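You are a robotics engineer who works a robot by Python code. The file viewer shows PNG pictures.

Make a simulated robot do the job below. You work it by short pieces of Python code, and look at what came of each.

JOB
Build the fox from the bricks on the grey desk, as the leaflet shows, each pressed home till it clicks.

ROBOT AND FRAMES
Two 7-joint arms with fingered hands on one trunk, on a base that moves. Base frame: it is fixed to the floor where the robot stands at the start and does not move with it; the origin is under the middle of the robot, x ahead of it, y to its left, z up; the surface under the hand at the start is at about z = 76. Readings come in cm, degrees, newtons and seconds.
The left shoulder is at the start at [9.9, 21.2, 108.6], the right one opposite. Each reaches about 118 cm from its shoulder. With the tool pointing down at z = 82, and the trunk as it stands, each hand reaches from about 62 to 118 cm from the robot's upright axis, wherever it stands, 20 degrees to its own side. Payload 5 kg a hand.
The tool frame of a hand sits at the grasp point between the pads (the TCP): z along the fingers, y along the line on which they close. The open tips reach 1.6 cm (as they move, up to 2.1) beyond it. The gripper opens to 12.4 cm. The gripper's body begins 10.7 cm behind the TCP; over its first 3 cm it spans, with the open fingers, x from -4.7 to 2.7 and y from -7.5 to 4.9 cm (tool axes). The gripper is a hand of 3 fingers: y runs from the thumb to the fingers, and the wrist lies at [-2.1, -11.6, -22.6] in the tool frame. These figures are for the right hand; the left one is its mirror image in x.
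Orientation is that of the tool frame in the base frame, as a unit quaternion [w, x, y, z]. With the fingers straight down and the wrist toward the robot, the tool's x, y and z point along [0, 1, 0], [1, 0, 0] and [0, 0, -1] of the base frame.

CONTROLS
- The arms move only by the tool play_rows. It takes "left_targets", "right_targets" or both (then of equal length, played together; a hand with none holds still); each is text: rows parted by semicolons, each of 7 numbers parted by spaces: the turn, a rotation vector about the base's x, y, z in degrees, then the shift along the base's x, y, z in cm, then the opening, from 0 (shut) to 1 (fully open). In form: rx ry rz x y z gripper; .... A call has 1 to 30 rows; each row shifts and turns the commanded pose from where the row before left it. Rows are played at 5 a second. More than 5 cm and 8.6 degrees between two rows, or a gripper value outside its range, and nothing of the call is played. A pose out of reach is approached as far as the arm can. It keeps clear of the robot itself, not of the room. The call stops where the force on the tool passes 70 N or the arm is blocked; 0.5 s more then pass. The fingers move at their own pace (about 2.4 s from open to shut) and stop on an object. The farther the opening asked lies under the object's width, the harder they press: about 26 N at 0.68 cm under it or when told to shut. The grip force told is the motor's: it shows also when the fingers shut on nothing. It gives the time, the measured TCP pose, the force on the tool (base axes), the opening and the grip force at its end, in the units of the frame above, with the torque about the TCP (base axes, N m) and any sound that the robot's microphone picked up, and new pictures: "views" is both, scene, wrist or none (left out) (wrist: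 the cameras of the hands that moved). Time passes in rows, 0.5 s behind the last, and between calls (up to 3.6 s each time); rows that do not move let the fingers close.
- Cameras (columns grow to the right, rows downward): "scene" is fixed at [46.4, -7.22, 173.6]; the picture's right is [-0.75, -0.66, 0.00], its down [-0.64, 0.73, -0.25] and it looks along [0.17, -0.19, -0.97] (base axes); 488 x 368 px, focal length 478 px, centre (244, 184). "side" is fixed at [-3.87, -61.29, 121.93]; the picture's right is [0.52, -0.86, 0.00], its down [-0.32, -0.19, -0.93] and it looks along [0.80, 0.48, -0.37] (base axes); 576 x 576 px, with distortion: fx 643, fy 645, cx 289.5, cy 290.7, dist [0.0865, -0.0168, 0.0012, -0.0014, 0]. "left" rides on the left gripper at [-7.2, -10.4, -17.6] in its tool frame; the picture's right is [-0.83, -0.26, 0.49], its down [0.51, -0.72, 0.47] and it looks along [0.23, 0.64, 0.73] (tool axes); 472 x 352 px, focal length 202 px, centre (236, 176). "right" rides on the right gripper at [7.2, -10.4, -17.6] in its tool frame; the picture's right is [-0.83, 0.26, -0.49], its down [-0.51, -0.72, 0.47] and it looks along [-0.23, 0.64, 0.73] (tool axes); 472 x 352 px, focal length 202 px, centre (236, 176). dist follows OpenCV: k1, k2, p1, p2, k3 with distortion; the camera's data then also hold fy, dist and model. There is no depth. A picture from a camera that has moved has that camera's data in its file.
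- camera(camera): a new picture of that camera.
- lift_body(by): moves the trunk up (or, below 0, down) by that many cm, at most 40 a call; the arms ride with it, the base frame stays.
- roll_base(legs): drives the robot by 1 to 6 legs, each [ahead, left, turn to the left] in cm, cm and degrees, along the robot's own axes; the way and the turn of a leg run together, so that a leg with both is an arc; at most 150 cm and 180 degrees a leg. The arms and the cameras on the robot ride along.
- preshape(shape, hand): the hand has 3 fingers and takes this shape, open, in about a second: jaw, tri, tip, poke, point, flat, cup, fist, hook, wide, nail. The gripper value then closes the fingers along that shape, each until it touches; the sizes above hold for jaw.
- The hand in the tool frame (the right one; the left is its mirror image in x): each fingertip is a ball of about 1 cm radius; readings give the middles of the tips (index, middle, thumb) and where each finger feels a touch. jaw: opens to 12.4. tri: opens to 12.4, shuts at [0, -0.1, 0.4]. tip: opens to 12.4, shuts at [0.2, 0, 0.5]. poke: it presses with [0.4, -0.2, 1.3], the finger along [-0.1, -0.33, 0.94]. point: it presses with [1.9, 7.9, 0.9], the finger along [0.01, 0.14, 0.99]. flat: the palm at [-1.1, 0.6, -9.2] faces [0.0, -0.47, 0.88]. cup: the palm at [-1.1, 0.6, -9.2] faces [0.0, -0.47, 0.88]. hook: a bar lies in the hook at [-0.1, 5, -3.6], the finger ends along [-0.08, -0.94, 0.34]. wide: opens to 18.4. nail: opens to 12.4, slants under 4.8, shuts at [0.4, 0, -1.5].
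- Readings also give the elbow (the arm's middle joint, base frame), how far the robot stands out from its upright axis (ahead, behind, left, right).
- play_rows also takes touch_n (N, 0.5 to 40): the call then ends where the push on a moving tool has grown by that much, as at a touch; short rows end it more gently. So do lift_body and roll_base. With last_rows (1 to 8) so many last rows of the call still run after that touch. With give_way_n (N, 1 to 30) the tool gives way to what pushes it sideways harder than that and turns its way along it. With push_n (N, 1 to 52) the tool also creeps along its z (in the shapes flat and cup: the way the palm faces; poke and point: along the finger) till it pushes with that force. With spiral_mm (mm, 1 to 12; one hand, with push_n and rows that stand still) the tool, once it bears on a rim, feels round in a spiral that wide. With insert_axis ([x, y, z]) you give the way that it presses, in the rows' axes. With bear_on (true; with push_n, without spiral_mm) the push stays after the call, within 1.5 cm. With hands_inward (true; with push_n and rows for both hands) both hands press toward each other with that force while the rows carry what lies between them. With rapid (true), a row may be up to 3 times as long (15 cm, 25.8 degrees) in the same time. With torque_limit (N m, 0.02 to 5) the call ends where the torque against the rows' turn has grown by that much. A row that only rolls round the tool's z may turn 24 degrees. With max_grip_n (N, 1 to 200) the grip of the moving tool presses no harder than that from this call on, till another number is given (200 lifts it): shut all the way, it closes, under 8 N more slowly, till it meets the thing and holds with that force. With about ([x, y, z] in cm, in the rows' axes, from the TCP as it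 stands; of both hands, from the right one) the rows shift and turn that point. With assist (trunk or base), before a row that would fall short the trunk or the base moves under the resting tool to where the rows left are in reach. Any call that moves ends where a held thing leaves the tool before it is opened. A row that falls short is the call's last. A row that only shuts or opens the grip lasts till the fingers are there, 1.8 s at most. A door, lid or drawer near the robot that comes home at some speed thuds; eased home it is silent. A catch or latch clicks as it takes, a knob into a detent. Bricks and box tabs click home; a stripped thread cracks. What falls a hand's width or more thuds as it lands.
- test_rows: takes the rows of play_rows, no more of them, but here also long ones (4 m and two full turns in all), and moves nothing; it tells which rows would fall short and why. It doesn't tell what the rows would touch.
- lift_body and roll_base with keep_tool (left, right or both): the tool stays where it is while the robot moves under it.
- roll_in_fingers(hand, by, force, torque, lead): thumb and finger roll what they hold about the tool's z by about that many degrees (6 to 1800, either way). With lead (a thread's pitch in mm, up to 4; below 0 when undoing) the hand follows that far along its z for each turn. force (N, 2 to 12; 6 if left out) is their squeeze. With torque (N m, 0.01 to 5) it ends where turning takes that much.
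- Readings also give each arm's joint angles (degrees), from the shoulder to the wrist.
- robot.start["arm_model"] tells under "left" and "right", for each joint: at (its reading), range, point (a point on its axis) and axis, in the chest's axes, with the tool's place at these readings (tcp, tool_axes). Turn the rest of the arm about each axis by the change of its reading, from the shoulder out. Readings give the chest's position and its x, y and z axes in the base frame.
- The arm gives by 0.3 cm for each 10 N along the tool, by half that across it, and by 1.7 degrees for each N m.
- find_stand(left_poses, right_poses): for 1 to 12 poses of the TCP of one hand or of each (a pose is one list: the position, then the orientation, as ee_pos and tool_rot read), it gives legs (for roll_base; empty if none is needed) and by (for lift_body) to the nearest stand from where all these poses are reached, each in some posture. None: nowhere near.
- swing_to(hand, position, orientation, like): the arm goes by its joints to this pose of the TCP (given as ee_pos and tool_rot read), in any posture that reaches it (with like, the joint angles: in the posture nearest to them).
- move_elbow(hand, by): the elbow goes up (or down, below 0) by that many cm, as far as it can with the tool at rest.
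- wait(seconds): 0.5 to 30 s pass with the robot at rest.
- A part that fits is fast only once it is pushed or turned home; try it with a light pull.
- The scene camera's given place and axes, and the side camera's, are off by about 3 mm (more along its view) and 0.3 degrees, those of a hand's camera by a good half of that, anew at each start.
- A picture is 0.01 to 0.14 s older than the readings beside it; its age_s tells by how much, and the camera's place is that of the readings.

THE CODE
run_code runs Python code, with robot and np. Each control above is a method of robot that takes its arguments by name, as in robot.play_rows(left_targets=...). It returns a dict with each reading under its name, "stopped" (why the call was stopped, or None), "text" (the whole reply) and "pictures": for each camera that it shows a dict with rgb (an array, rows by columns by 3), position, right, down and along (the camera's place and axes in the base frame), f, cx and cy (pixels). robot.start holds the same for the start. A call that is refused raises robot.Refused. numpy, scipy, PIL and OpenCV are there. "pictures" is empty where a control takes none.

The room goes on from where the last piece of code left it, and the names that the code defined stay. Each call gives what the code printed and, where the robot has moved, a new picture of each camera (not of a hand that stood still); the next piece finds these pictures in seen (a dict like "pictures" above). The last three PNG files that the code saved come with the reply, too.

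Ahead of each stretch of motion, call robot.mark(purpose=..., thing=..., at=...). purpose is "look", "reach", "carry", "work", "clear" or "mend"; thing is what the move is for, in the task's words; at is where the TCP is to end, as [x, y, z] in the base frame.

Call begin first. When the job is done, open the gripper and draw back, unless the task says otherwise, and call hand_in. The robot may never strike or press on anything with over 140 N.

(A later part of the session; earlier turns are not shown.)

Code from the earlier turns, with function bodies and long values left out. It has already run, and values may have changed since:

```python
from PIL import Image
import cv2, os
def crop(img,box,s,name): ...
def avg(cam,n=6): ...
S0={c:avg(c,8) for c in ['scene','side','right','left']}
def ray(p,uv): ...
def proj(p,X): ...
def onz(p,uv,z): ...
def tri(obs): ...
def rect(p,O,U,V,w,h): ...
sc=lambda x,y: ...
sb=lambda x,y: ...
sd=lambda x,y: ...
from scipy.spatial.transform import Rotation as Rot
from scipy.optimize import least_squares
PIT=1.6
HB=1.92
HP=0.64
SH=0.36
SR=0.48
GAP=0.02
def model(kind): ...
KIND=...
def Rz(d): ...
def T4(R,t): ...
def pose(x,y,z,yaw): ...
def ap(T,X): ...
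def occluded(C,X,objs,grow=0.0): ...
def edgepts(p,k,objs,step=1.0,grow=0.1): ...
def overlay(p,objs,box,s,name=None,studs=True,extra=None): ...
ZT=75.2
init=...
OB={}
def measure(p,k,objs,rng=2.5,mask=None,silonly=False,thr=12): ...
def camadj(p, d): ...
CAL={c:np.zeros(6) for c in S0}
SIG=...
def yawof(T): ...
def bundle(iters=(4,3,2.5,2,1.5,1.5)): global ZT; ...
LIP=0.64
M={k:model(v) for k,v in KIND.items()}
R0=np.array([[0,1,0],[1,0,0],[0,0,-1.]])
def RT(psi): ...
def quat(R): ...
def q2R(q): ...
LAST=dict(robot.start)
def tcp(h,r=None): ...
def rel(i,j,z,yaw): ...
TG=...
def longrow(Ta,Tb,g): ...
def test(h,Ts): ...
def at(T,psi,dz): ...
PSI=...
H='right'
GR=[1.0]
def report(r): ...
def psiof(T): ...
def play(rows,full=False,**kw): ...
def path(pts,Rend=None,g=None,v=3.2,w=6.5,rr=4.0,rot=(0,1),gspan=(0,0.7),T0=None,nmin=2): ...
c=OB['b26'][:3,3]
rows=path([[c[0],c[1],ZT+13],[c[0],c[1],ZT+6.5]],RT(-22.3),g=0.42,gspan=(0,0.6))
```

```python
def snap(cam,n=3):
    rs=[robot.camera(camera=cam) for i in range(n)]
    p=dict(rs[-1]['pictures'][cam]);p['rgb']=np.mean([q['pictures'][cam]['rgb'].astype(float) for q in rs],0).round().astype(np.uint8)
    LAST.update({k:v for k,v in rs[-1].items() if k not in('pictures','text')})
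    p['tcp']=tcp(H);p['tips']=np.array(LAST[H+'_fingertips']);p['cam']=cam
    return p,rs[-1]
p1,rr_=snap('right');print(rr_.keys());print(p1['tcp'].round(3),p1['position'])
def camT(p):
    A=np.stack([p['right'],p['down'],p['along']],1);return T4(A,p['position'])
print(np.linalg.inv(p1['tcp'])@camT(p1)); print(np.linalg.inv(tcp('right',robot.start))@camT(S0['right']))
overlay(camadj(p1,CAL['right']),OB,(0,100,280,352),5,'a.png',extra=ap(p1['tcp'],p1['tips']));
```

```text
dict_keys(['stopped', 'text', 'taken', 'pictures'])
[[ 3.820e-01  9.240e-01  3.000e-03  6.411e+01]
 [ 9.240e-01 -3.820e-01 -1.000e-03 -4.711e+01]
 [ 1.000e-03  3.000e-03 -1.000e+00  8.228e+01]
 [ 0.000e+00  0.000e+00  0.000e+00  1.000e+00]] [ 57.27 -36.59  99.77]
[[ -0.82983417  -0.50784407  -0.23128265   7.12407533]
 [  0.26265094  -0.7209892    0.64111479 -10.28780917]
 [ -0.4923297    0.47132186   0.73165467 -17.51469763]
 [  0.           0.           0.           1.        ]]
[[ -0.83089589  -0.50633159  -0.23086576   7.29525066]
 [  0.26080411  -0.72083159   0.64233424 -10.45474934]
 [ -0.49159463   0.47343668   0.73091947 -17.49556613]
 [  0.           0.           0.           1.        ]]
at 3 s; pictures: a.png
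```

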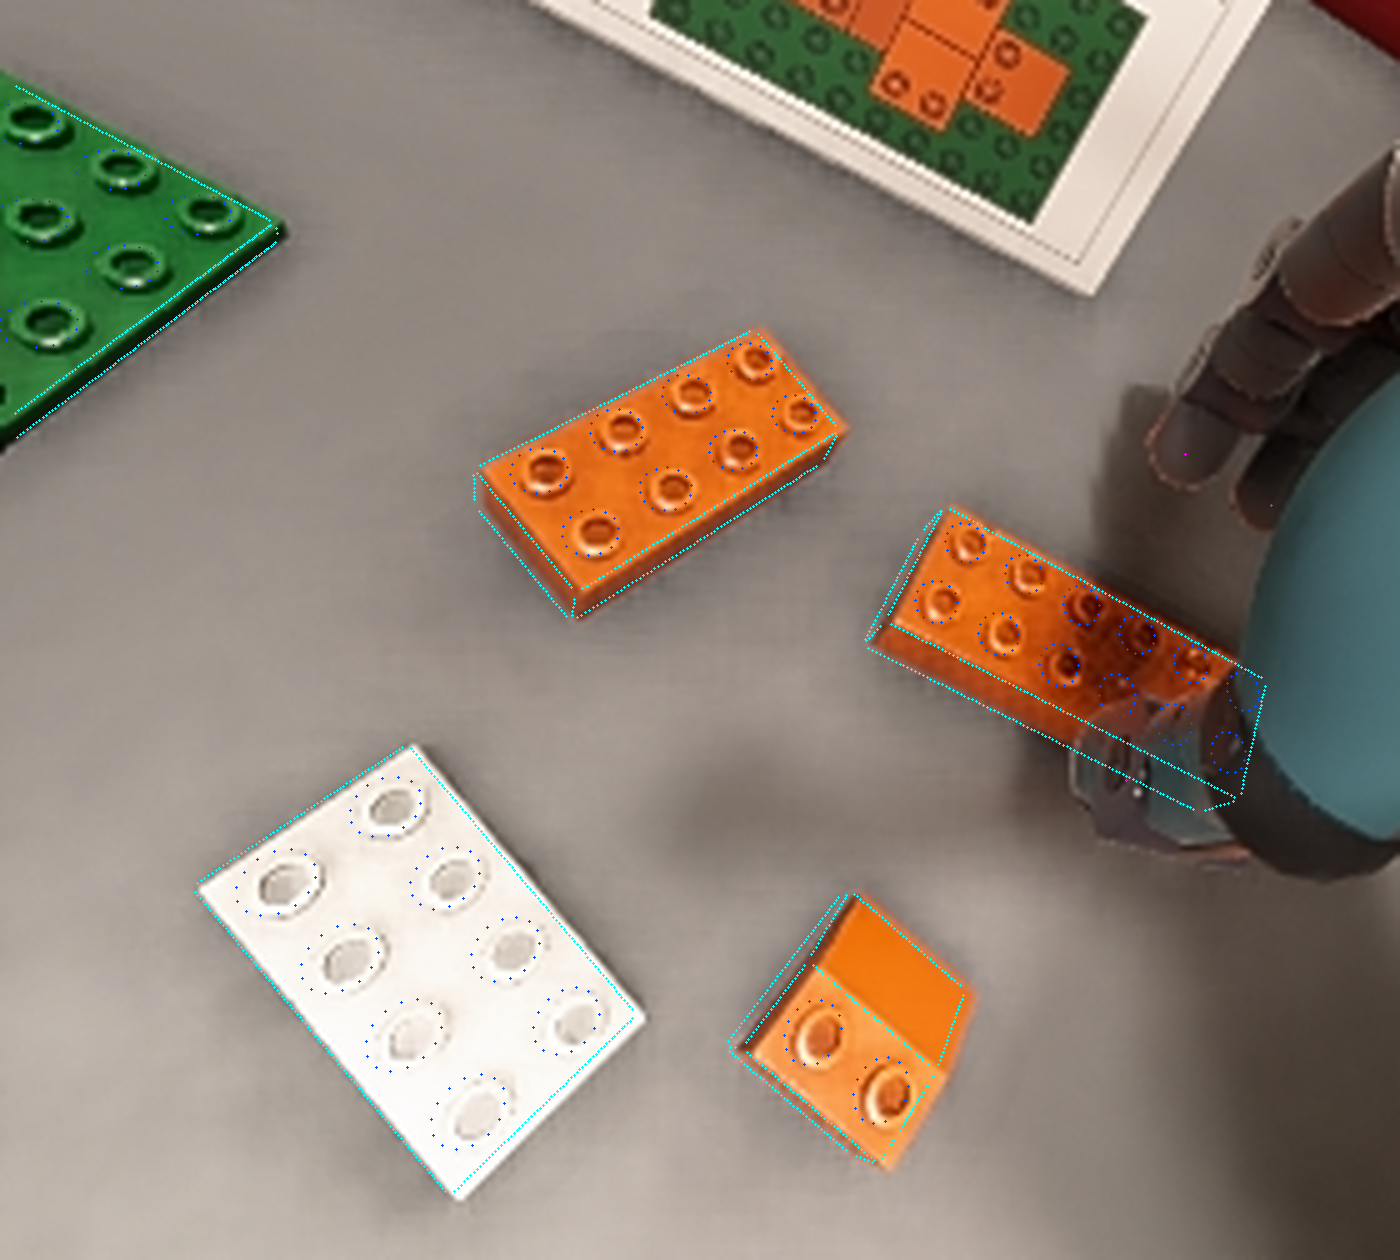

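```python
def spheres(p):
    t=p['tips'];S=[]
    def chain(pts):
        for (a,ra),(b,rb) in zip(pts,pts[1:]):
            for f in np.linspace(0,1,7):S.append([*(np.array(a)*(1-f)+np.array(b)*f),ra*(1-f)+rb*f])
    chain([(t[0],1.08),(t[0]+[0.1,0.4,-2.5],1.3),((1.3,4,-9),1.6)])
    chain([(t[1],1.08),(t[1]+[0,0.4,-2.5],1.3),((-1.8,4,-9),1.6)])
    chain([(t[2],1.15),(t[2]+[0,-0.7,-2.0],1.55),(t[2]+[0,-1.3,-4.5],1.6),((0,-5,-9),2.2)])
    S=np.array(S);return ap(p['tcp'],S[:,:3]),S[:,3]
def handocc(p,W):
    C,R=spheres(p);o=p['position'];d=W-o;L=np.linalg.norm(d,axis=1);d=d/L[:,None]
    t=(C-o)@d.T;t=np.minimum(t,L[None]);dist=np.linalg.norm((C-o)[:,None]-t[...,None]*d[None],axis=2)
    return (dist<R[:,None]).any(0)
_edgepts=edgepts
def edgepts(p,k,objs,step=1.0,grow=0.1):
    X,Tn,sil=_edgepts(p,k,objs,step,grow)
    if len(X) and 'tips' in p:
        ok=~handocc(p,ap(objs[k],X));X,Tn,sil=X[ok],Tn[ok],sil[ok]
    return X,Tn,sil
for c in S0:S0[c]['cam']=c
VIEWS=[dict(p=S0[c],ks=list(OB),d=np.zeros(6)) for c in S0]+[dict(p=p1,ks=list(OB),d=np.zeros(6))]
OB0=dict(OB)
VS=np.array([.06,.06,.06,.06,.06,.06])
def bundle2(iters=(3,2,1.5,1.5)):
    global ZT
    ks=list(OB0);cs=list(CAL);hv=[v for v in VIEWS if v['p']['cam'] in('right','left')]
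    for rng in iters:
        ms=[(i,k,measure(camadj(v['p'],CAL[v['p']['cam']]+v['d']),k,{a:OB0[a] for a in v['ks']},rng,silonly=rng>2.2)) for i,v in enumerate(VIEWS) for k in v['ks']];ms=[m for m in ms if m[2]]
        n0=1+3*len(ks);n1=n0+6*len(cs)
        x0=np.r_[ZT,np.concatenate([[OB0[k][0,3],OB0[k][1,3],yawof(OB0[k])] for k in ks]),np.concatenate([CAL[c] for c in cs]),np.concatenate([v['d'] for v in hv])]
        def un(x):
            for i,v in enumerate(hv):v['d']=x[n1+6*i:][:6].copy()
            return {k:pose(x[1+3*i],x[2+3*i],x[0],x[3+3*i]) for i,k in enumerate(ks)},{c:x[n0+6*i:][:6].copy() for i,c in enumerate(cs)}
        def res(x,det=False):
            o,cal=un(x);ps=[camadj(v['p'],cal[v['p']['cam']]+v['d']) for v in VIEWS]
            r=[((proj(ps[i],ap(o[k],m['X']))-m['uv'])*m['n']).sum(1) for i,k,m in ms]
            if det:return r
            r=np.concatenate([a*m[2]['w'] for a,m in zip(r,ms)]);r=np.sign(r)*np.sqrt(2*0.4**2*np.log1p(0.5*(r/0.4)**2))/1.0
            return np.r_[r,np.concatenate([cal[c]/SIG[c] for c in cs]),np.concatenate([v['d']/VS for v in hv])]
        s=least_squares(res,x0);o,cal=un(s.x);OB0.update(o);CAL.update(cal);ZT=s.x[0]
    r=res(s.x,True)
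    for c in cs:print(c,np.round(CAL[c],2))
    for i,v in enumerate(VIEWS):print(v['p']['cam'],v['d'].round(2),np.round(np.median(np.abs(np.concatenate([a for a,m in zip(r,ms) if m[0]==i]))),2))
    print('ZT',ZT)
    for k in ks:print(k,np.round(OB0[k][:2,3],2),round(yawof(OB0[k]),1))
bundle2();OB.update(OB0)
overlay(camadj(p1,CAL['right']+VIEWS[-1]['d']),OB,(0,100,280,352),5,'a.png',extra=ap(p1['tcp'],p1['tips']));
```

```text
scene [ 0.11  0.04 -0.85 -0.18  0.08  0.04]
side [-0.33 -0.2  -0.26  0.12 -0.21  0.03]
right [-0.23 -0.03  0.27 -0.03 -0.01 -0.09]
left [ 0.2  -0.05 -0.31  0.04  0.16 -0.04]
scene [0. 0. 0. 0. 0. 0.] 0.24
side [0. 0. 0. 0. 0. 0.] 0.13
right [ 0.05 -0.   -0.02 -0.01  0.03  0.01] 0.25
left [ 0.03 -0.01 -0.02  0.    0.02 -0.  ] 0.25
right [-0.08 -0.    0.03  0.01 -0.04 -0.02] 0.12
ZT 75.88433631182448
base [ 70.92 -20.05] -112.6
b26 [ 64.16 -47.16] -112.4
b24 [ 67.91 -37.38] -45.8
wp [ 58.61 -35.28] -134.9
blk [ 59.11 -24.02] -108.5
wb [65.7  -0.61] -119.0
ws [70.73 -4.75] -111.8
o1 [78.15 -5.41] 49.3
o2 [63.37 -9.75] 94.9
o3 [ 61.96 -18.05] -7.1
o4 [ 57.12 -42.48] -37.6
at 3 s; pictures: a.png
```

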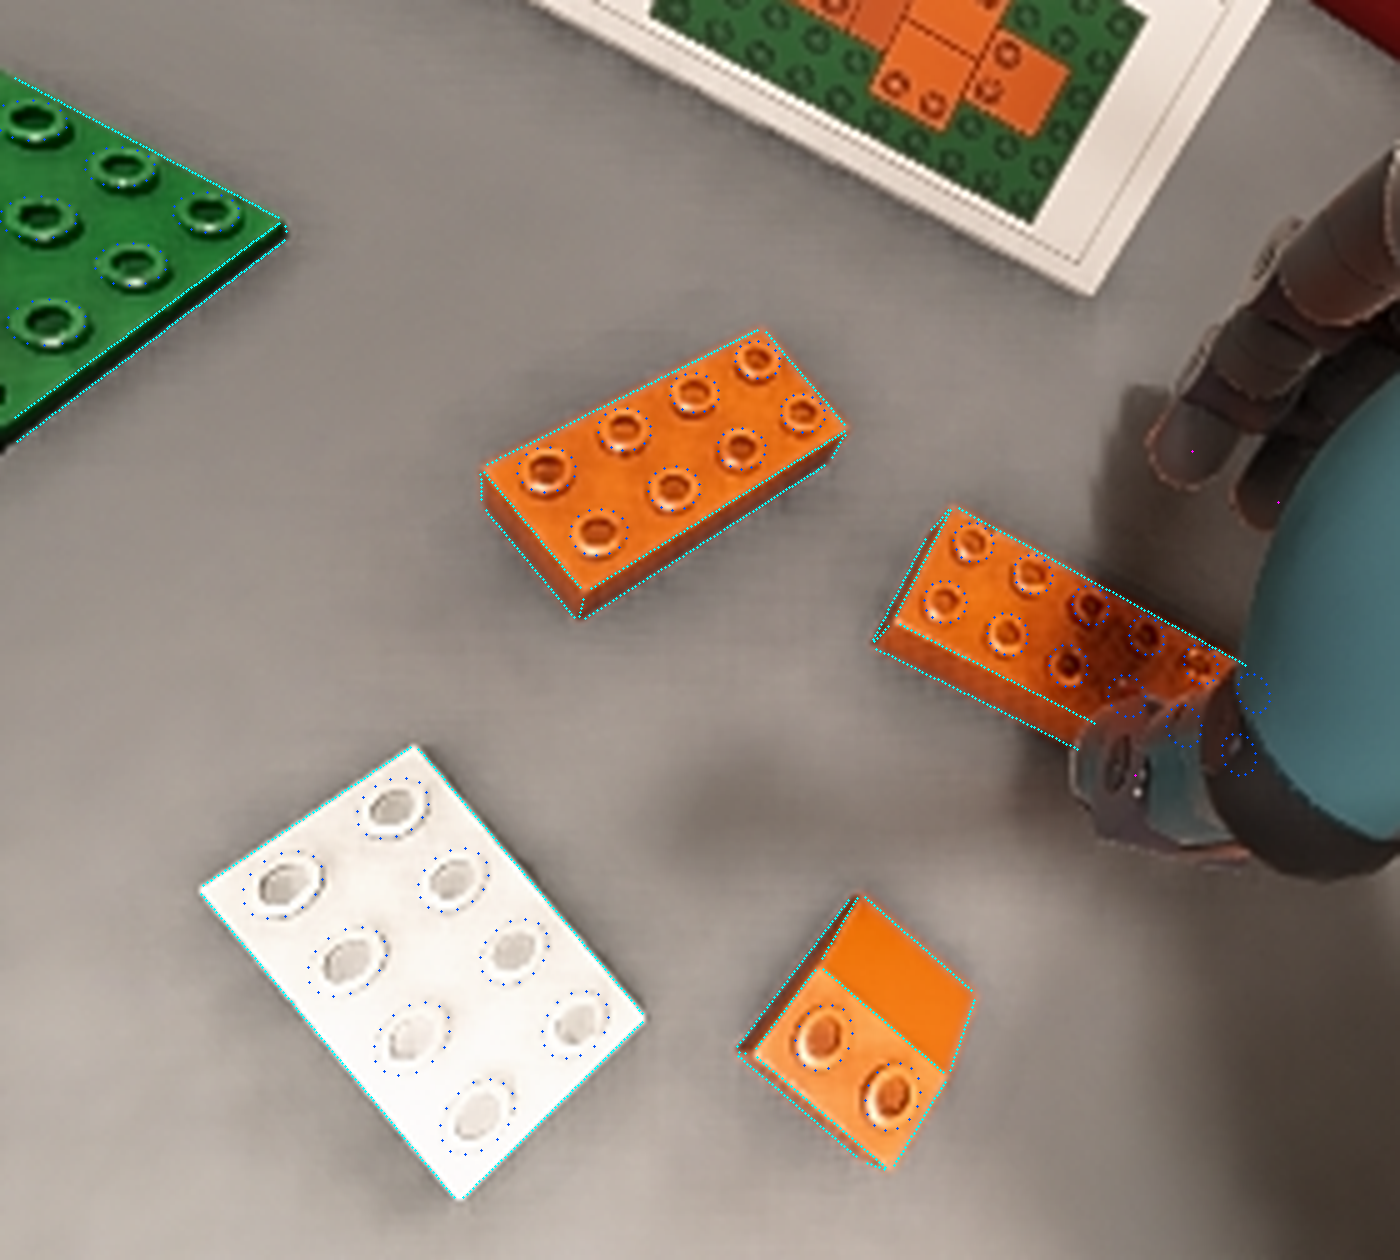

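```python
SR=0.44;SH=0.34
c=OB['b26'][:3,3]
r=play(path([[c[0],c[1],77.83]],RT(-22.4),v=1.6,g=0.38))
r=play([[0,0,0,0,0,0,0]],full=True)
pg,_=snap('right')
overlay(camadj(pg,CAL['right']),OB,(150,120,330,290),7,'a.png',extra=ap(pg['tcp'],pg['tips']));
```

```text
t 3.7 stop None pos [ 64.22 -47.26  77.56] psi -22.3 tilt [-0.03 -0.16] F [0.3, 0.1, 2.3] Tq [0.01, 0.0, -0.01] w 4.71 gf 0.0 tips [[0.81, 3.29, 0.54], [-1.56, 3.37, 0.57], [-0.04, -3.37, 0.38]]
   right joints allow a turn about the tool's z of: [130.0, -360.0]
t 4.5 stop None pos [ 64.18 -47.22  77.59] psi -22.3 tilt [0. 0.] F [-0.8, 0.2, 3.4] Tq [0.07, 0.08, -0.01] w 3.33 gf 0.1 tips [[0.73, 2.55, 0.58], [-1.5, 2.57, 0.56], [-0.03, -2.8, 0.39]]
t: 4.5
left_ee_pos: [84.22, 6.98, 100.52]
left_tool_rot: [0.0, 0.708, 0.707, 0.0]
left_contact_force: [0.3, -0.1, -0.7]
left_mean force: [-0.23, 0.35, -0.18]
left_ft_torque: [-0.02, 0.04, -0.01]
left_width: 12.4
left_grasp_force: 0.2
left_shape: jaw
left_fingertips: [[-0.84, 7.1, 0.41], [1.68, 7.1, 0.53], [0.03, -7.21, 0.19]]
left_joint angles: [97.4, 10.6, -25.8, 98.5, 21.4, -115.2, 29.8]
left_elbow: [52.93, 28.63, 88.34]
right_ee_pos: [64.18, -47.22, 77.59]
right_tool_rot: [0.0, 0.831, 0.557, 0.0]
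right_contact_force: [-0.8, 0.2, 3.4]
right_mean force: [-0.21, -0.21, 2.57]
right_ft_torque: [0.07, 0.08, -0.01]
right_width: 3.33
right_grasp_force: 0.1
right_shape: jaw
right_fingertips: [[0.73, 2.55, 0.58], [-1.5, 2.57, 0.56], [-0.03, -2.8, 0.39]]
right_touch: [[1.33, 2.6, 1.65], -, [0.54, -3.3, 1.6]]
right_joint angles: [10.5, 112.4, 1.6, 124.1, 48.4, -47.7, 89.3]
right_elbow: [20.94, -65.13, 123.61]
right joints allow a turn about the tool's z of: [130.0, -360.0]
trunk travel left (down, up): [-27.5, 28.8]
robot x, y, heading: [-0.24, -0.22, -0.1]
stands out: [93.8, 29.8, 36.5, 74.8]
chest position: [8.3, 0.02, 109.67]
chest axes: [[0.8069, -0.0001, -0.5907], [0.0, 1.0, -0.0002], [0.5907, 0.0001, 0.8069]]
at 5 s; pictures: scene, right, side, a.png
```

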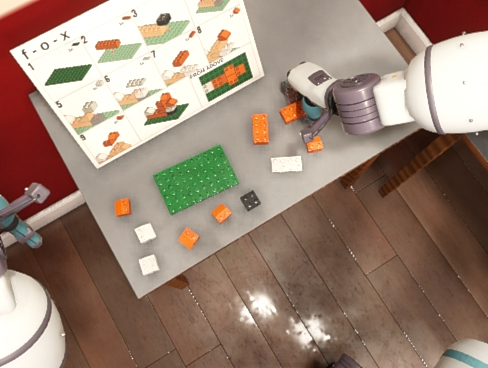

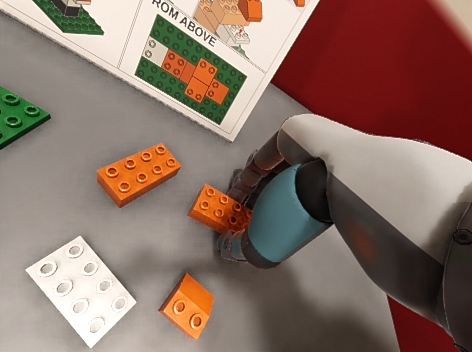

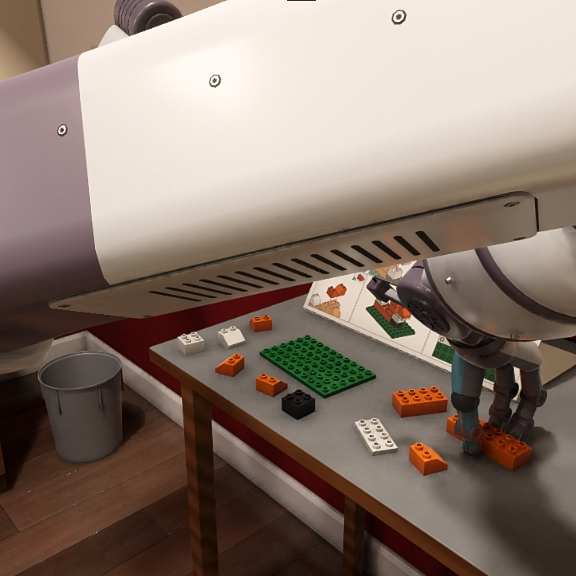

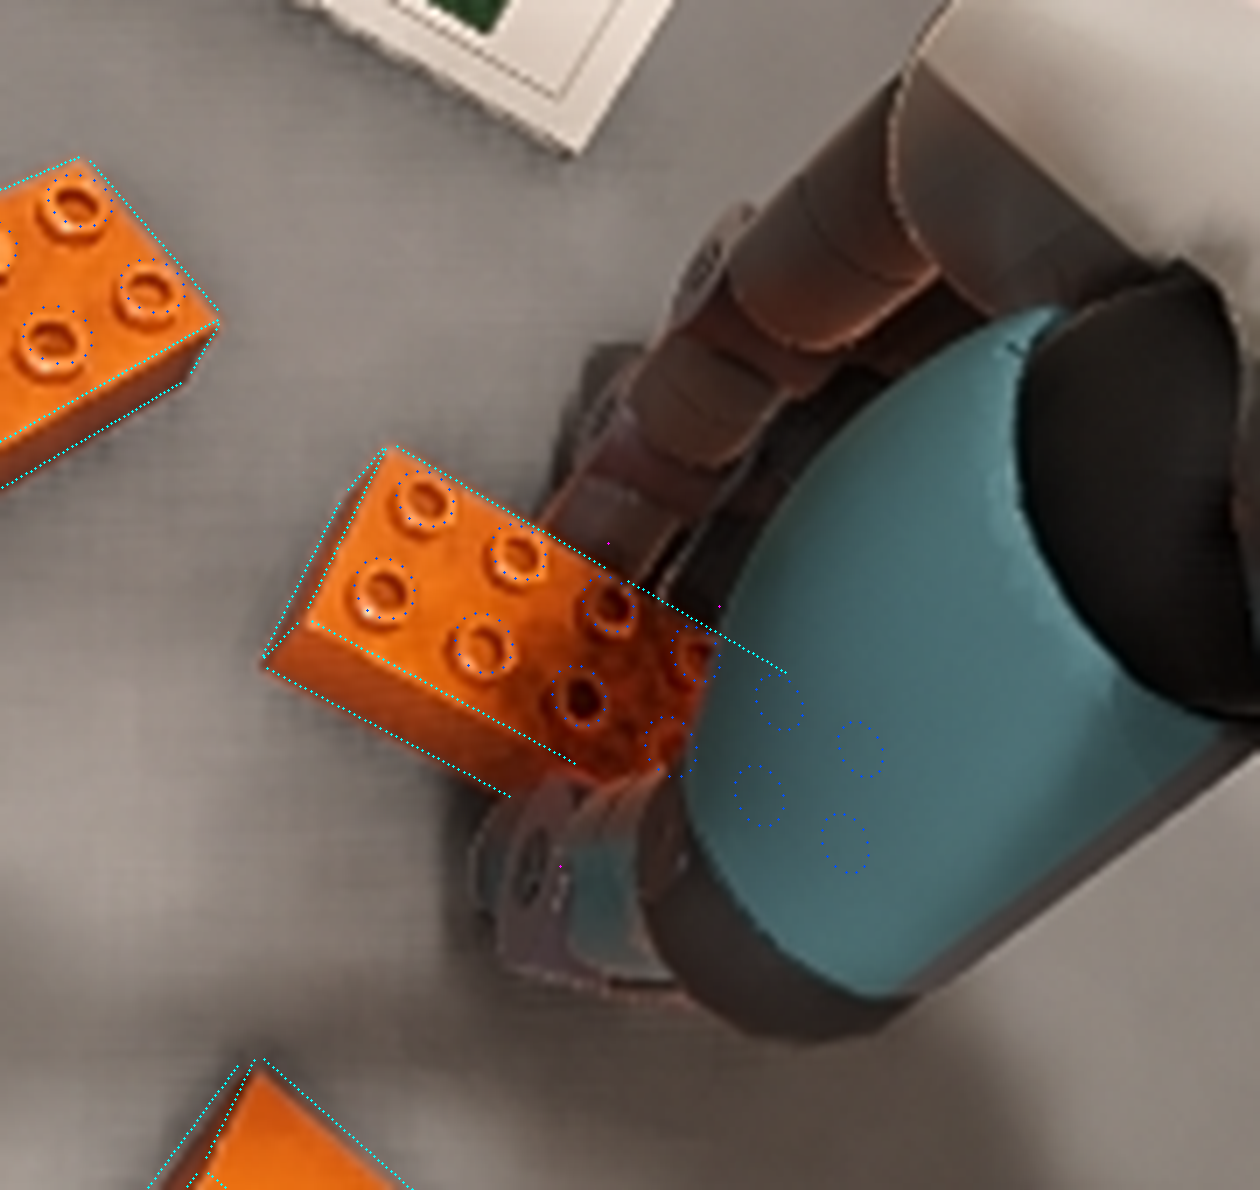

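```python
print(np.linalg.inv(pg['tcp'])@camT(pg))
MOUNT=np.mean([np.linalg.inv(pg['tcp'])@camT(pg),np.linalg.inv(p1['tcp'])@camT(p1),np.linalg.inv(tcp('right',robot.start))@camT(S0['right'])],0)
u,_,vt=np.linalg.svd(MOUNT[:3,:3]);MOUNT[:3,:3]=u@vt;MOUNT[:3,3]=[7.2,-10.4,-17.56]
for q in (S0['right'],p1,pg):print((camT(q)@np.linalg.inv(MOUNT))[:3,3].round(2))
for dz in (0,0.025,0.05,0.075):
    print(robot.test_rows(right_targets='0 0 0 0 0 %f 0'%dz)['text'])
ps,rr_=snap('side');print(rr_['text'],rr_['taken'])
overlay(camadj(ps,CAL['side']),{'b26':OB['b26']},(430,350,560,480),9,'a.png',extra=ap(pg['tcp'],pg['tips']));
```

```text
[[ -0.82984909  -0.50798162  -0.2308009    7.27330594]
 [  0.26210825  -0.72019008   0.6423947  -10.66383705]
 [ -0.4925       0.4727       0.7308     -17.73      ]
 [  0.           0.           0.           1.        ]]
[ 53.72 -43.72  99.77]
[ 64.16 -47.22  82.23]
[ 63.97 -47.06  77.77]
every row is in reach
right fingertips at the last pose, as now bent (base frame): [[66.8, -47.4, 77.1], [66.1, -49.6, 77.1], [61.9, -46.2, 77.2]]
every row is in reach
right fingertips at the last pose, as now bent (base frame): [[66.8, -47.4, 77.1], [66.1, -49.6, 77.1], [61.9, -46.2, 77.2]]
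every row is in reach
right fingertips at the last pose, as now bent (base frame): [[66.8, -47.4, 77.2], [66.1, -49.6, 77.2], [61.9, -46.2, 77.3]]
every row is in reach
right fingertips at the last pose, as now bent (base frame): [[66.8, -47.4, 77.2], [66.1, -49.6, 77.2], [61.9, -46.2, 77.3]]
taken
at 5 s; pictures: scene, side, a.png
```

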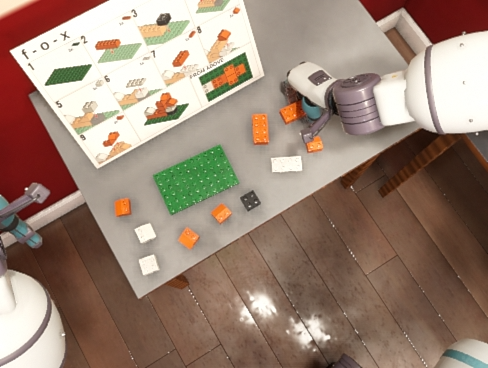

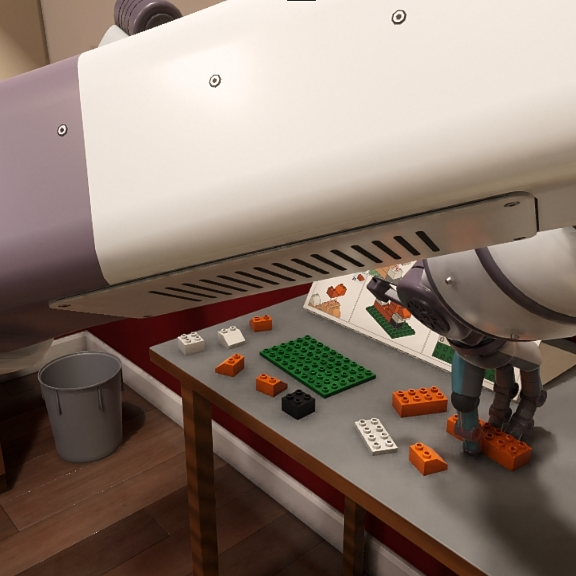

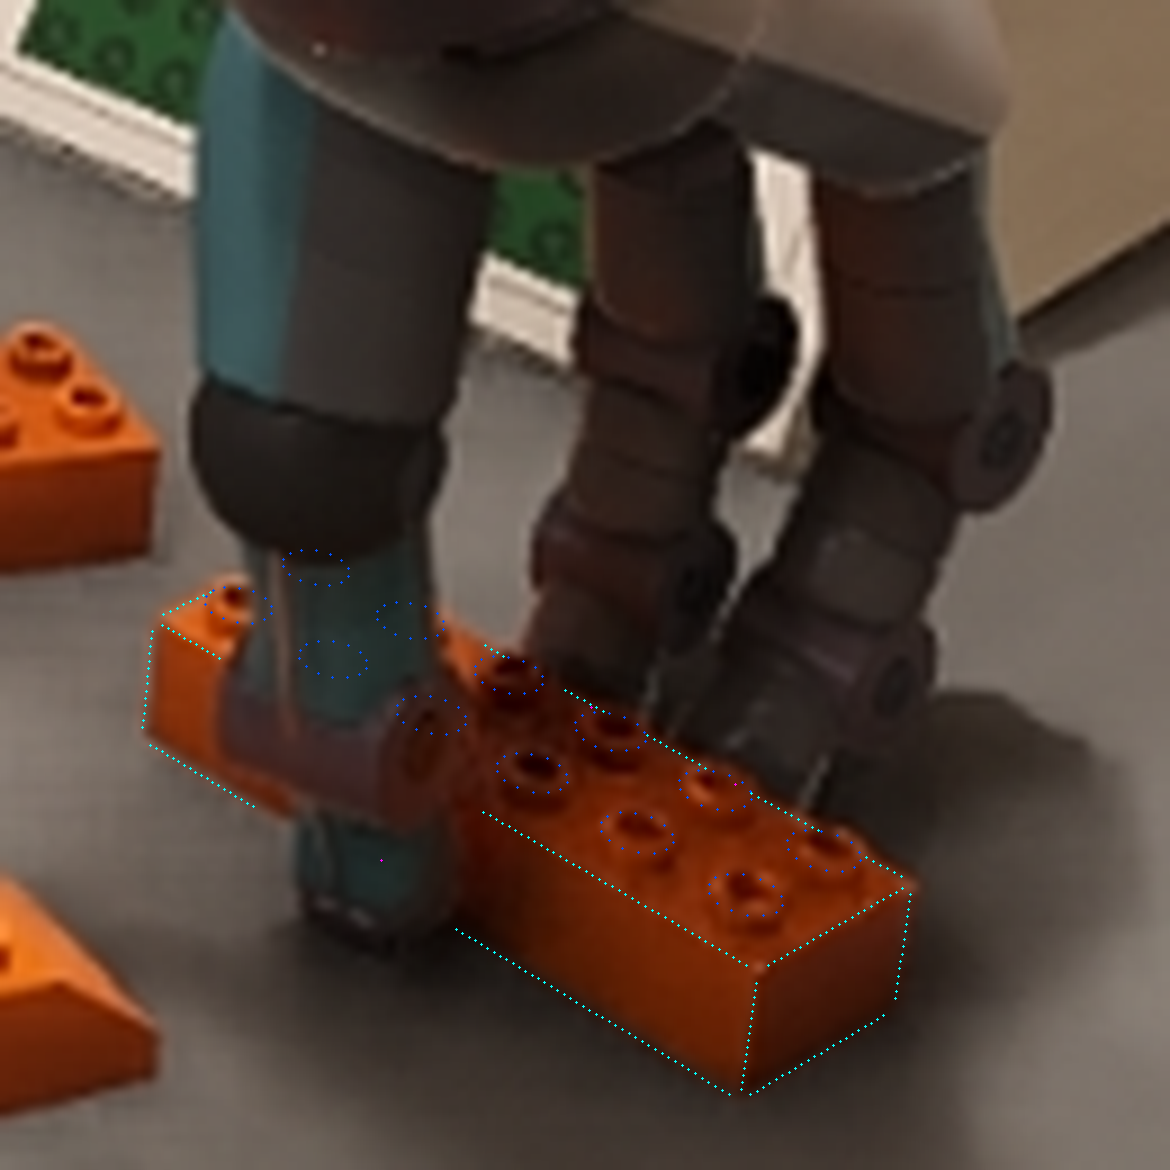

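```python
robot.mark(purpose='mend',thing='orange 2x6 brick',at=[64.16,-47.16,78.05])
r=play([[0,0,0,0,0,0,0.31],[0,0,0,0,0,0.25,0.31],[0,0,0,0,0,0.24,0.31],[0,0,0,0,0,0,0],[0,0,0,0,0,0,0],[0,0,0,0,0,0,0]],full=True)
pg2,_=snap('right')
print((camT(pg2)@np.linalg.inv(MOUNT))[:3,3].round(2))
overlay(camadj(pg2,CAL['right']),OB,(150,120,330,290),7,'a.png',extra=ap(pg2['tcp'],pg2['tips']));
```

```text
t 7.3 stop None pos [ 64.28 -47.16  78.07] psi -22.3 tilt [-0.03 -0.16] F [-0.2, -0.1, 0.7] Tq [0.0, -0.01, -0.04] w 2.66 gf 26.2 tips [[0.88, 2.3, 0.31], [-1.54, 1.96, 0.45], [0.09, -2.46, 0.37]]
t: 7.3
left_ee_pos: [84.24, 6.96, 100.51]
left_tool_rot: [0.0, 0.708, 0.707, 0.0]
left_contact_force: [-0.5, 0.0, -0.8]
left_mean force: [0.1, -0.04, -0.23]
left_ft_torque: [0.02, 0.02, 0.0]
left_width: 12.4
left_grasp_force: 0.0
left_shape: jaw
left_fingertips: [[-0.84, 7.1, 0.41], [1.68, 7.1, 0.53], [0.03, -7.21, 0.19]]
left_joint angles: [97.4, 10.6, -25.8, 98.5, 21.4, -115.2, 29.8]
left_elbow: [52.93, 28.63, 88.34]
right_ee_pos: [64.28, -47.16, 78.07]
right_tool_rot: [0.001, 0.831, 0.557, 0.001]
right_contact_force: [-0.2, -0.1, 0.7]
right_mean force: [-0.11, 0.29, 0.36]
right_ft_torque: [0.0, -0.01, -0.04]
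right_width: 2.66
right_grasp_force: 26.2
right_shape: jaw
right_fingertips: [[0.88, 2.3, 0.31], [-1.54, 1.96, 0.45], [0.09, -2.46, 0.37]]
right_touch: [[0.99, 1.59, 0.46], [-1.46, 1.25, 0.54], [0.04, -1.76, 0.27]]
right_joint angles: [11.3, 112.6, 1.3, 124.2, 48.9, -47.8, 89.0]
right_elbow: [21.06, -65.41, 123.95]
right joints allow a turn about the tool's z of: [130.0, -360.0]
trunk travel left (down, up): [-27.5, 28.8]
robot x, y, heading: [-0.24, -0.22, -0.1]
stands out: [93.8, 29.7, 36.5, 74.8]
chest position: [8.32, -0.0, 109.67]
chest axes: [[0.8068, 0.0, -0.5908], [0.0, 1.0, 0.0], [0.5908, 0.0, 0.8068]]
[ 64.1  -47.27  78.11]
at 7 s; pictures: scene, right, side, a.png
```

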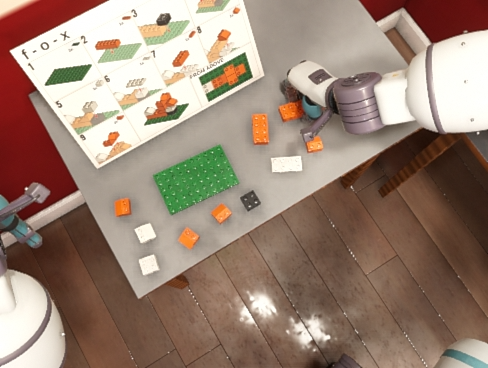

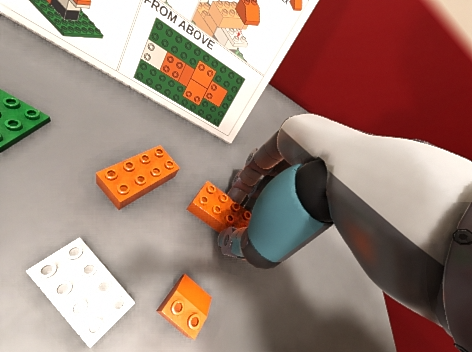

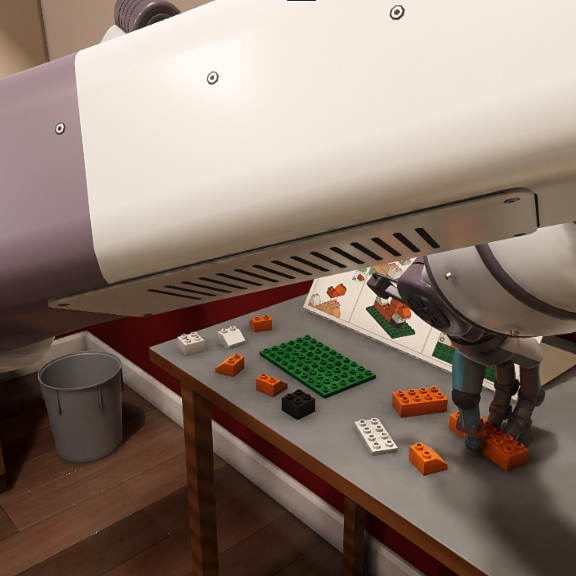

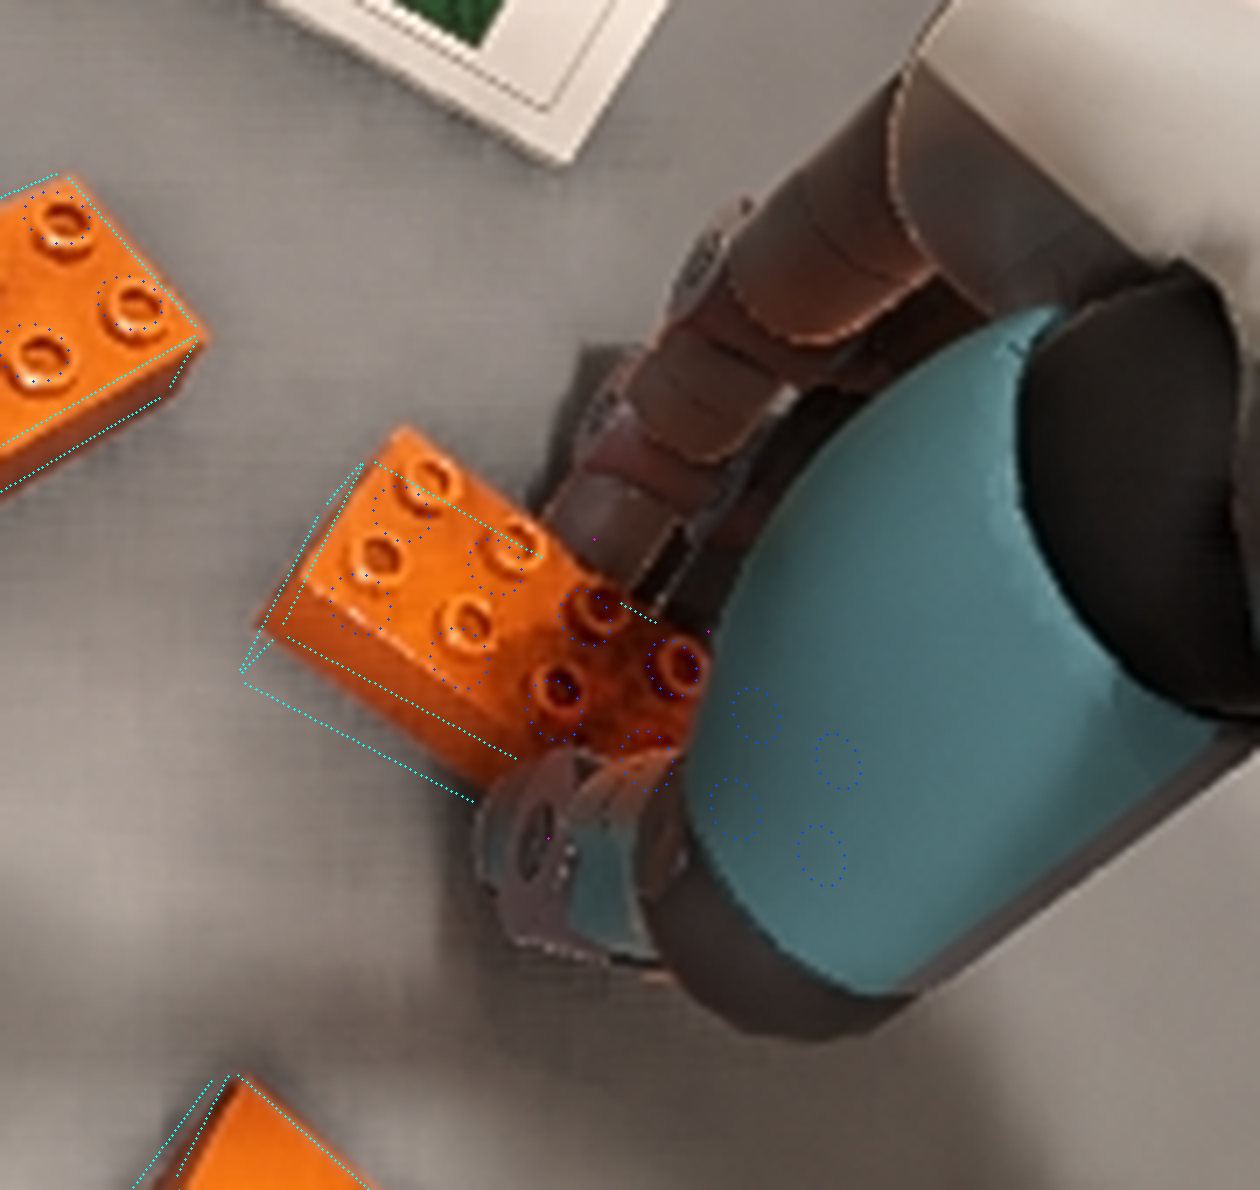

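```python
HR=0.26
def spheres(p):
    t=p['tips'];S=[]
    def chain(pts):
        for (a,ra),(b,rb) in zip(pts,pts[1:]):
            for f in np.linspace(0,1,7):S.append([*(np.array(a)*(1-f)+np.array(b)*f),ra*(1-f)+rb*f])
    chain([(t[0],1.05),(t[0]+[0.1,0.7,-2.5],1.25),((1.3,4,-9),1.6)])
    if t[1][2]>-2:chain([(t[1],1.05),(t[1]+[0,0.7,-2.5],1.25),((-1.8,4,-9),1.6)])
    chain([(t[2],1.2),(t[2]+[0,-0.3,-1.8],1.5),(t[2]+[0,-0.6,-4.5],1.7),((0,-4.2,-8.5),2.3),((0,-3.5,-12),2.8)])
    S=np.array(S);return ap(p['tcp'],S[:,:3]),S[:,3]
_edgepts1=edgepts
def studpts(p,k,objs):
    m=M[k];T=objs[k];d=np.linalg.norm(T[:3,3]-p['position'])
    if p['f']*HR/d<1.7:return np.zeros((0,3)),np.zeros((0,3))
    a=np.linspace(0,2*np.pi,10,endpoint=False)
    X=(m['st'][:,None]+np.stack([HR*np.cos(a),HR*np.sin(a),SH+0.005+0*a],1)[None]).reshape(-1,3)
    Tn=np.tile(np.stack([-np.sin(a),np.cos(a),0*a],1),(len(m['st']),1))
    W=ap(T,X);uv=proj(p,W);h,w=p['rgb'].shape[:2]
    ok=~occluded(p['position'],W,objs,0)&(uv[:,0]>3)&(uv[:,0]<w-3)&(uv[:,1]>3)&(uv[:,1]<h-3)&((W-p['position'])@p['along']>1)
    if 'tips' in p:ok&=~handocc(p,W)
    ok=np.repeat(ok.reshape(-1,10).all(1),10)
    return X[ok],Tn[ok]
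def meas_pts(p,T,X,Tn,rng,thr=12):
    if len(X)==0:return None
    uv=proj(p,ap(T,X));t=proj(p,ap(T,X+0.01*Tn))-uv;t/=np.linalg.norm(t,axis=1,keepdims=True);n=np.stack([-t[:,1],t[:,0]],1)
    s=np.arange(-rng-0.5,rng+0.51,0.125);img=p['rgb'].astype(np.float32);prof=0
    for dt in(-0.4,0,0.4):
        q=(uv[:,None]+s[None,:,None]*n[:,None]+dt*t[:,None]-0.5).astype(np.float32)
        prof=prof+cv2.remap(img,q[...,0],q[...,1],cv2.INTER_CUBIC)/3
    g=np.linalg.norm(prof[:,8:]-prof[:,:-8],axis=2);ss=s[4:-4]
    i=np.argmax(g*np.exp(-0.5*(ss/(rng*0.9))**2),1);ar=np.arange(len(i))
    for _ in range(6):
        l=g[ar,np.maximum(i-1,0)];r=g[ar,np.minimum(i+1,len(ss)-1)];c=g[ar,i]
        i=np.clip(i+np.where((r>c)&(r>=l),1,np.where(l>c,-1,0)),0,len(ss)-1)
    gm=g[ar,i];ok=(gm>thr)&(i>0)&(i<len(ss)-1)
    if not ok.any():return None
    return dict(X=X[ok],n=n[ok],uv=(uv+ss[i][:,None]*n)[ok],w=np.clip(gm[ok]/60,0.2,1))
def meas_all(p,k,objs,rng):
    ms=[measure(p,k,objs,rng,silonly=rng>2.6)]
    if rng<=1.3:
        m=meas_pts(p,objs[k],*studpts(p,k,objs),rng)
        if m:m['w']=m['w']*0.6
        ms.append(m)
    ms=[m for m in ms if m]
    return {a:np.concatenate([m[a] for m in ms]) for a in ms[0]} if ms else None
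def rob(r,c=0.35):return np.sign(r)*np.sqrt(2*c*c*np.log1p(0.5*(r/c)**2))
def dT(T,x):
    return T4(Rot.from_rotvec(np.radians(x[3:])).as_matrix()@T[:3,:3],T[:3,3]+x[:3])
def fitcam(p,objs,ks,sig=(.15,.15,.15,.15,.15,.15),iters=(3,2,1.3,1.0),verbose=True):
    q0=camadj(p,CAL[p['cam']]);d=np.zeros(6);sig=np.array(sig)
    for rng in iters:
        ms=[(k,meas_all(camadj(q0,d),k,objs,rng)) for k in ks];ms=[m for m in ms if m[1]]
        def res(d,det=False):
            q=camadj(q0,d);r=[((proj(q,ap(objs[k],m['X']))-m['uv'])*m['n']).sum(1) for k,m in ms]
            if det:return r
            return np.r_[rob(np.concatenate([a*m[1]['w'] for a,m in zip(r,ms)]))/0.8,d/sig]
        d=least_squares(res,d).x
    if verbose:print('cam',p['cam'],d.round(2),{m[0]:(len(a),float(np.median(np.abs(a)).round(2))) for a,m in zip(res(d,True),ms)})
    return camadj(q0,d)
def fitobj(views,k,objs,T0,sig=(1,1,1,8,8,8),iters=(4,3,2,1.3,1.0,1.0),verbose=True):
    x=np.zeros(6);sig=np.array(sig);objs=dict(objs)
    for rng in iters:
        objs[k]=dT(T0,x);ms=[(p,meas_all(p,k,objs,rng if p['cam']=='right' else min(rng,2.5))) for p in views];ms=[m for m in ms if m[1]]
        def res(x,det=False):
            T=dT(T0,x);r=[((proj(p,ap(T,m['X']))-m['uv'])*m['n']).sum(1) for p,m in ms]
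            if det:return r
            return np.r_[rob(np.concatenate([a*m[1]['w'] for a,m in zip(r,ms)]))/0.5,x/sig]
        s=least_squares(res,x);x=s.x
    if verbose:print('obj',k,'d',x.round(2),'sd',np.sqrt(np.diag(np.linalg.inv(s.jac.T@s.jac))).round(2),[(m[0]['cam'],len(a),float(np.median(np.abs(a)).round(2))) for a,m in zip(res(x,True),ms)])
    return dT(T0,x)
def show(T,name=''):
    y=yawof(T);tl=Rot.from_matrix(Rz(-y)@T[:3,:3]).as_rotvec(degrees=True)
    print(name,T[:3,3].round(2),'yaw %.1f'%y,'tilt(own x,y)',tl[:2].round(1))
ps2,_=snap('side')
st=[k for k in OB if k!='b26']
qh=fitcam(pg2,OB,st);qs=fitcam(ps2,OB,st,sig=[.03]*6)
Tb=fitobj([qh,qs],'b26',OB,dT(OB['b26'],np.array([0,0,0.1,0,0,-8])));show(Tb,'both')
Tb1=fitobj([qh],'b26',OB,Tb);show(Tb1,'hand only')
o=dict(OB);o['b26']=Tb
overlay(qh,o,(150,120,330,290),7,'a.png');overlay(qs,o,(430,370,560,480),9,'b.png');
```

```text
cam right [-0.15 -0.04  0.04  0.06 -0.02 -0.  ] {'base': (232, 0.24), 'b24': (396, 0.12), 'wp': (376, 0.12), 'o4': (304, 0.12)}
cam side [ 0.   -0.    0.01 -0.01  0.    0.01] {'base': (913, 0.36), 'b24': (247, 0.24), 'wp': (229, 0.24), 'blk': (129, 0.24), 'wb': (85, 0.27), 'ws': (82, 0.13), 'o1': (64, 0.14), 'o2': (118, 0.23), 'o3': (111, 0.13), 'o4': (169, 0.13)}
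obj b26 d [ 0.2   0.04 -0.05 -0.08  0.01  0.06] sd [0.02 0.01 0.02 0.25 0.35 0.21] [('right', 221, 0.24), ('side', 212, 0.25)]
both [ 64.36 -47.12  75.93] yaw -120.4 tilt(own x,y) [ 0.  -0.1]
obj b26 d [-0.08 -0.02  0.12 -1.85  0.71 -1.01] sd [0.04 0.03 0.08 0.42 0.42 0.31] [('right', 222, 0.14)]
hand only [ 64.28 -47.14  76.06] yaw -121.4 tilt(own x,y) [ 0.4 -2. ]
at 7 s; pictures: a.png, b.png
```

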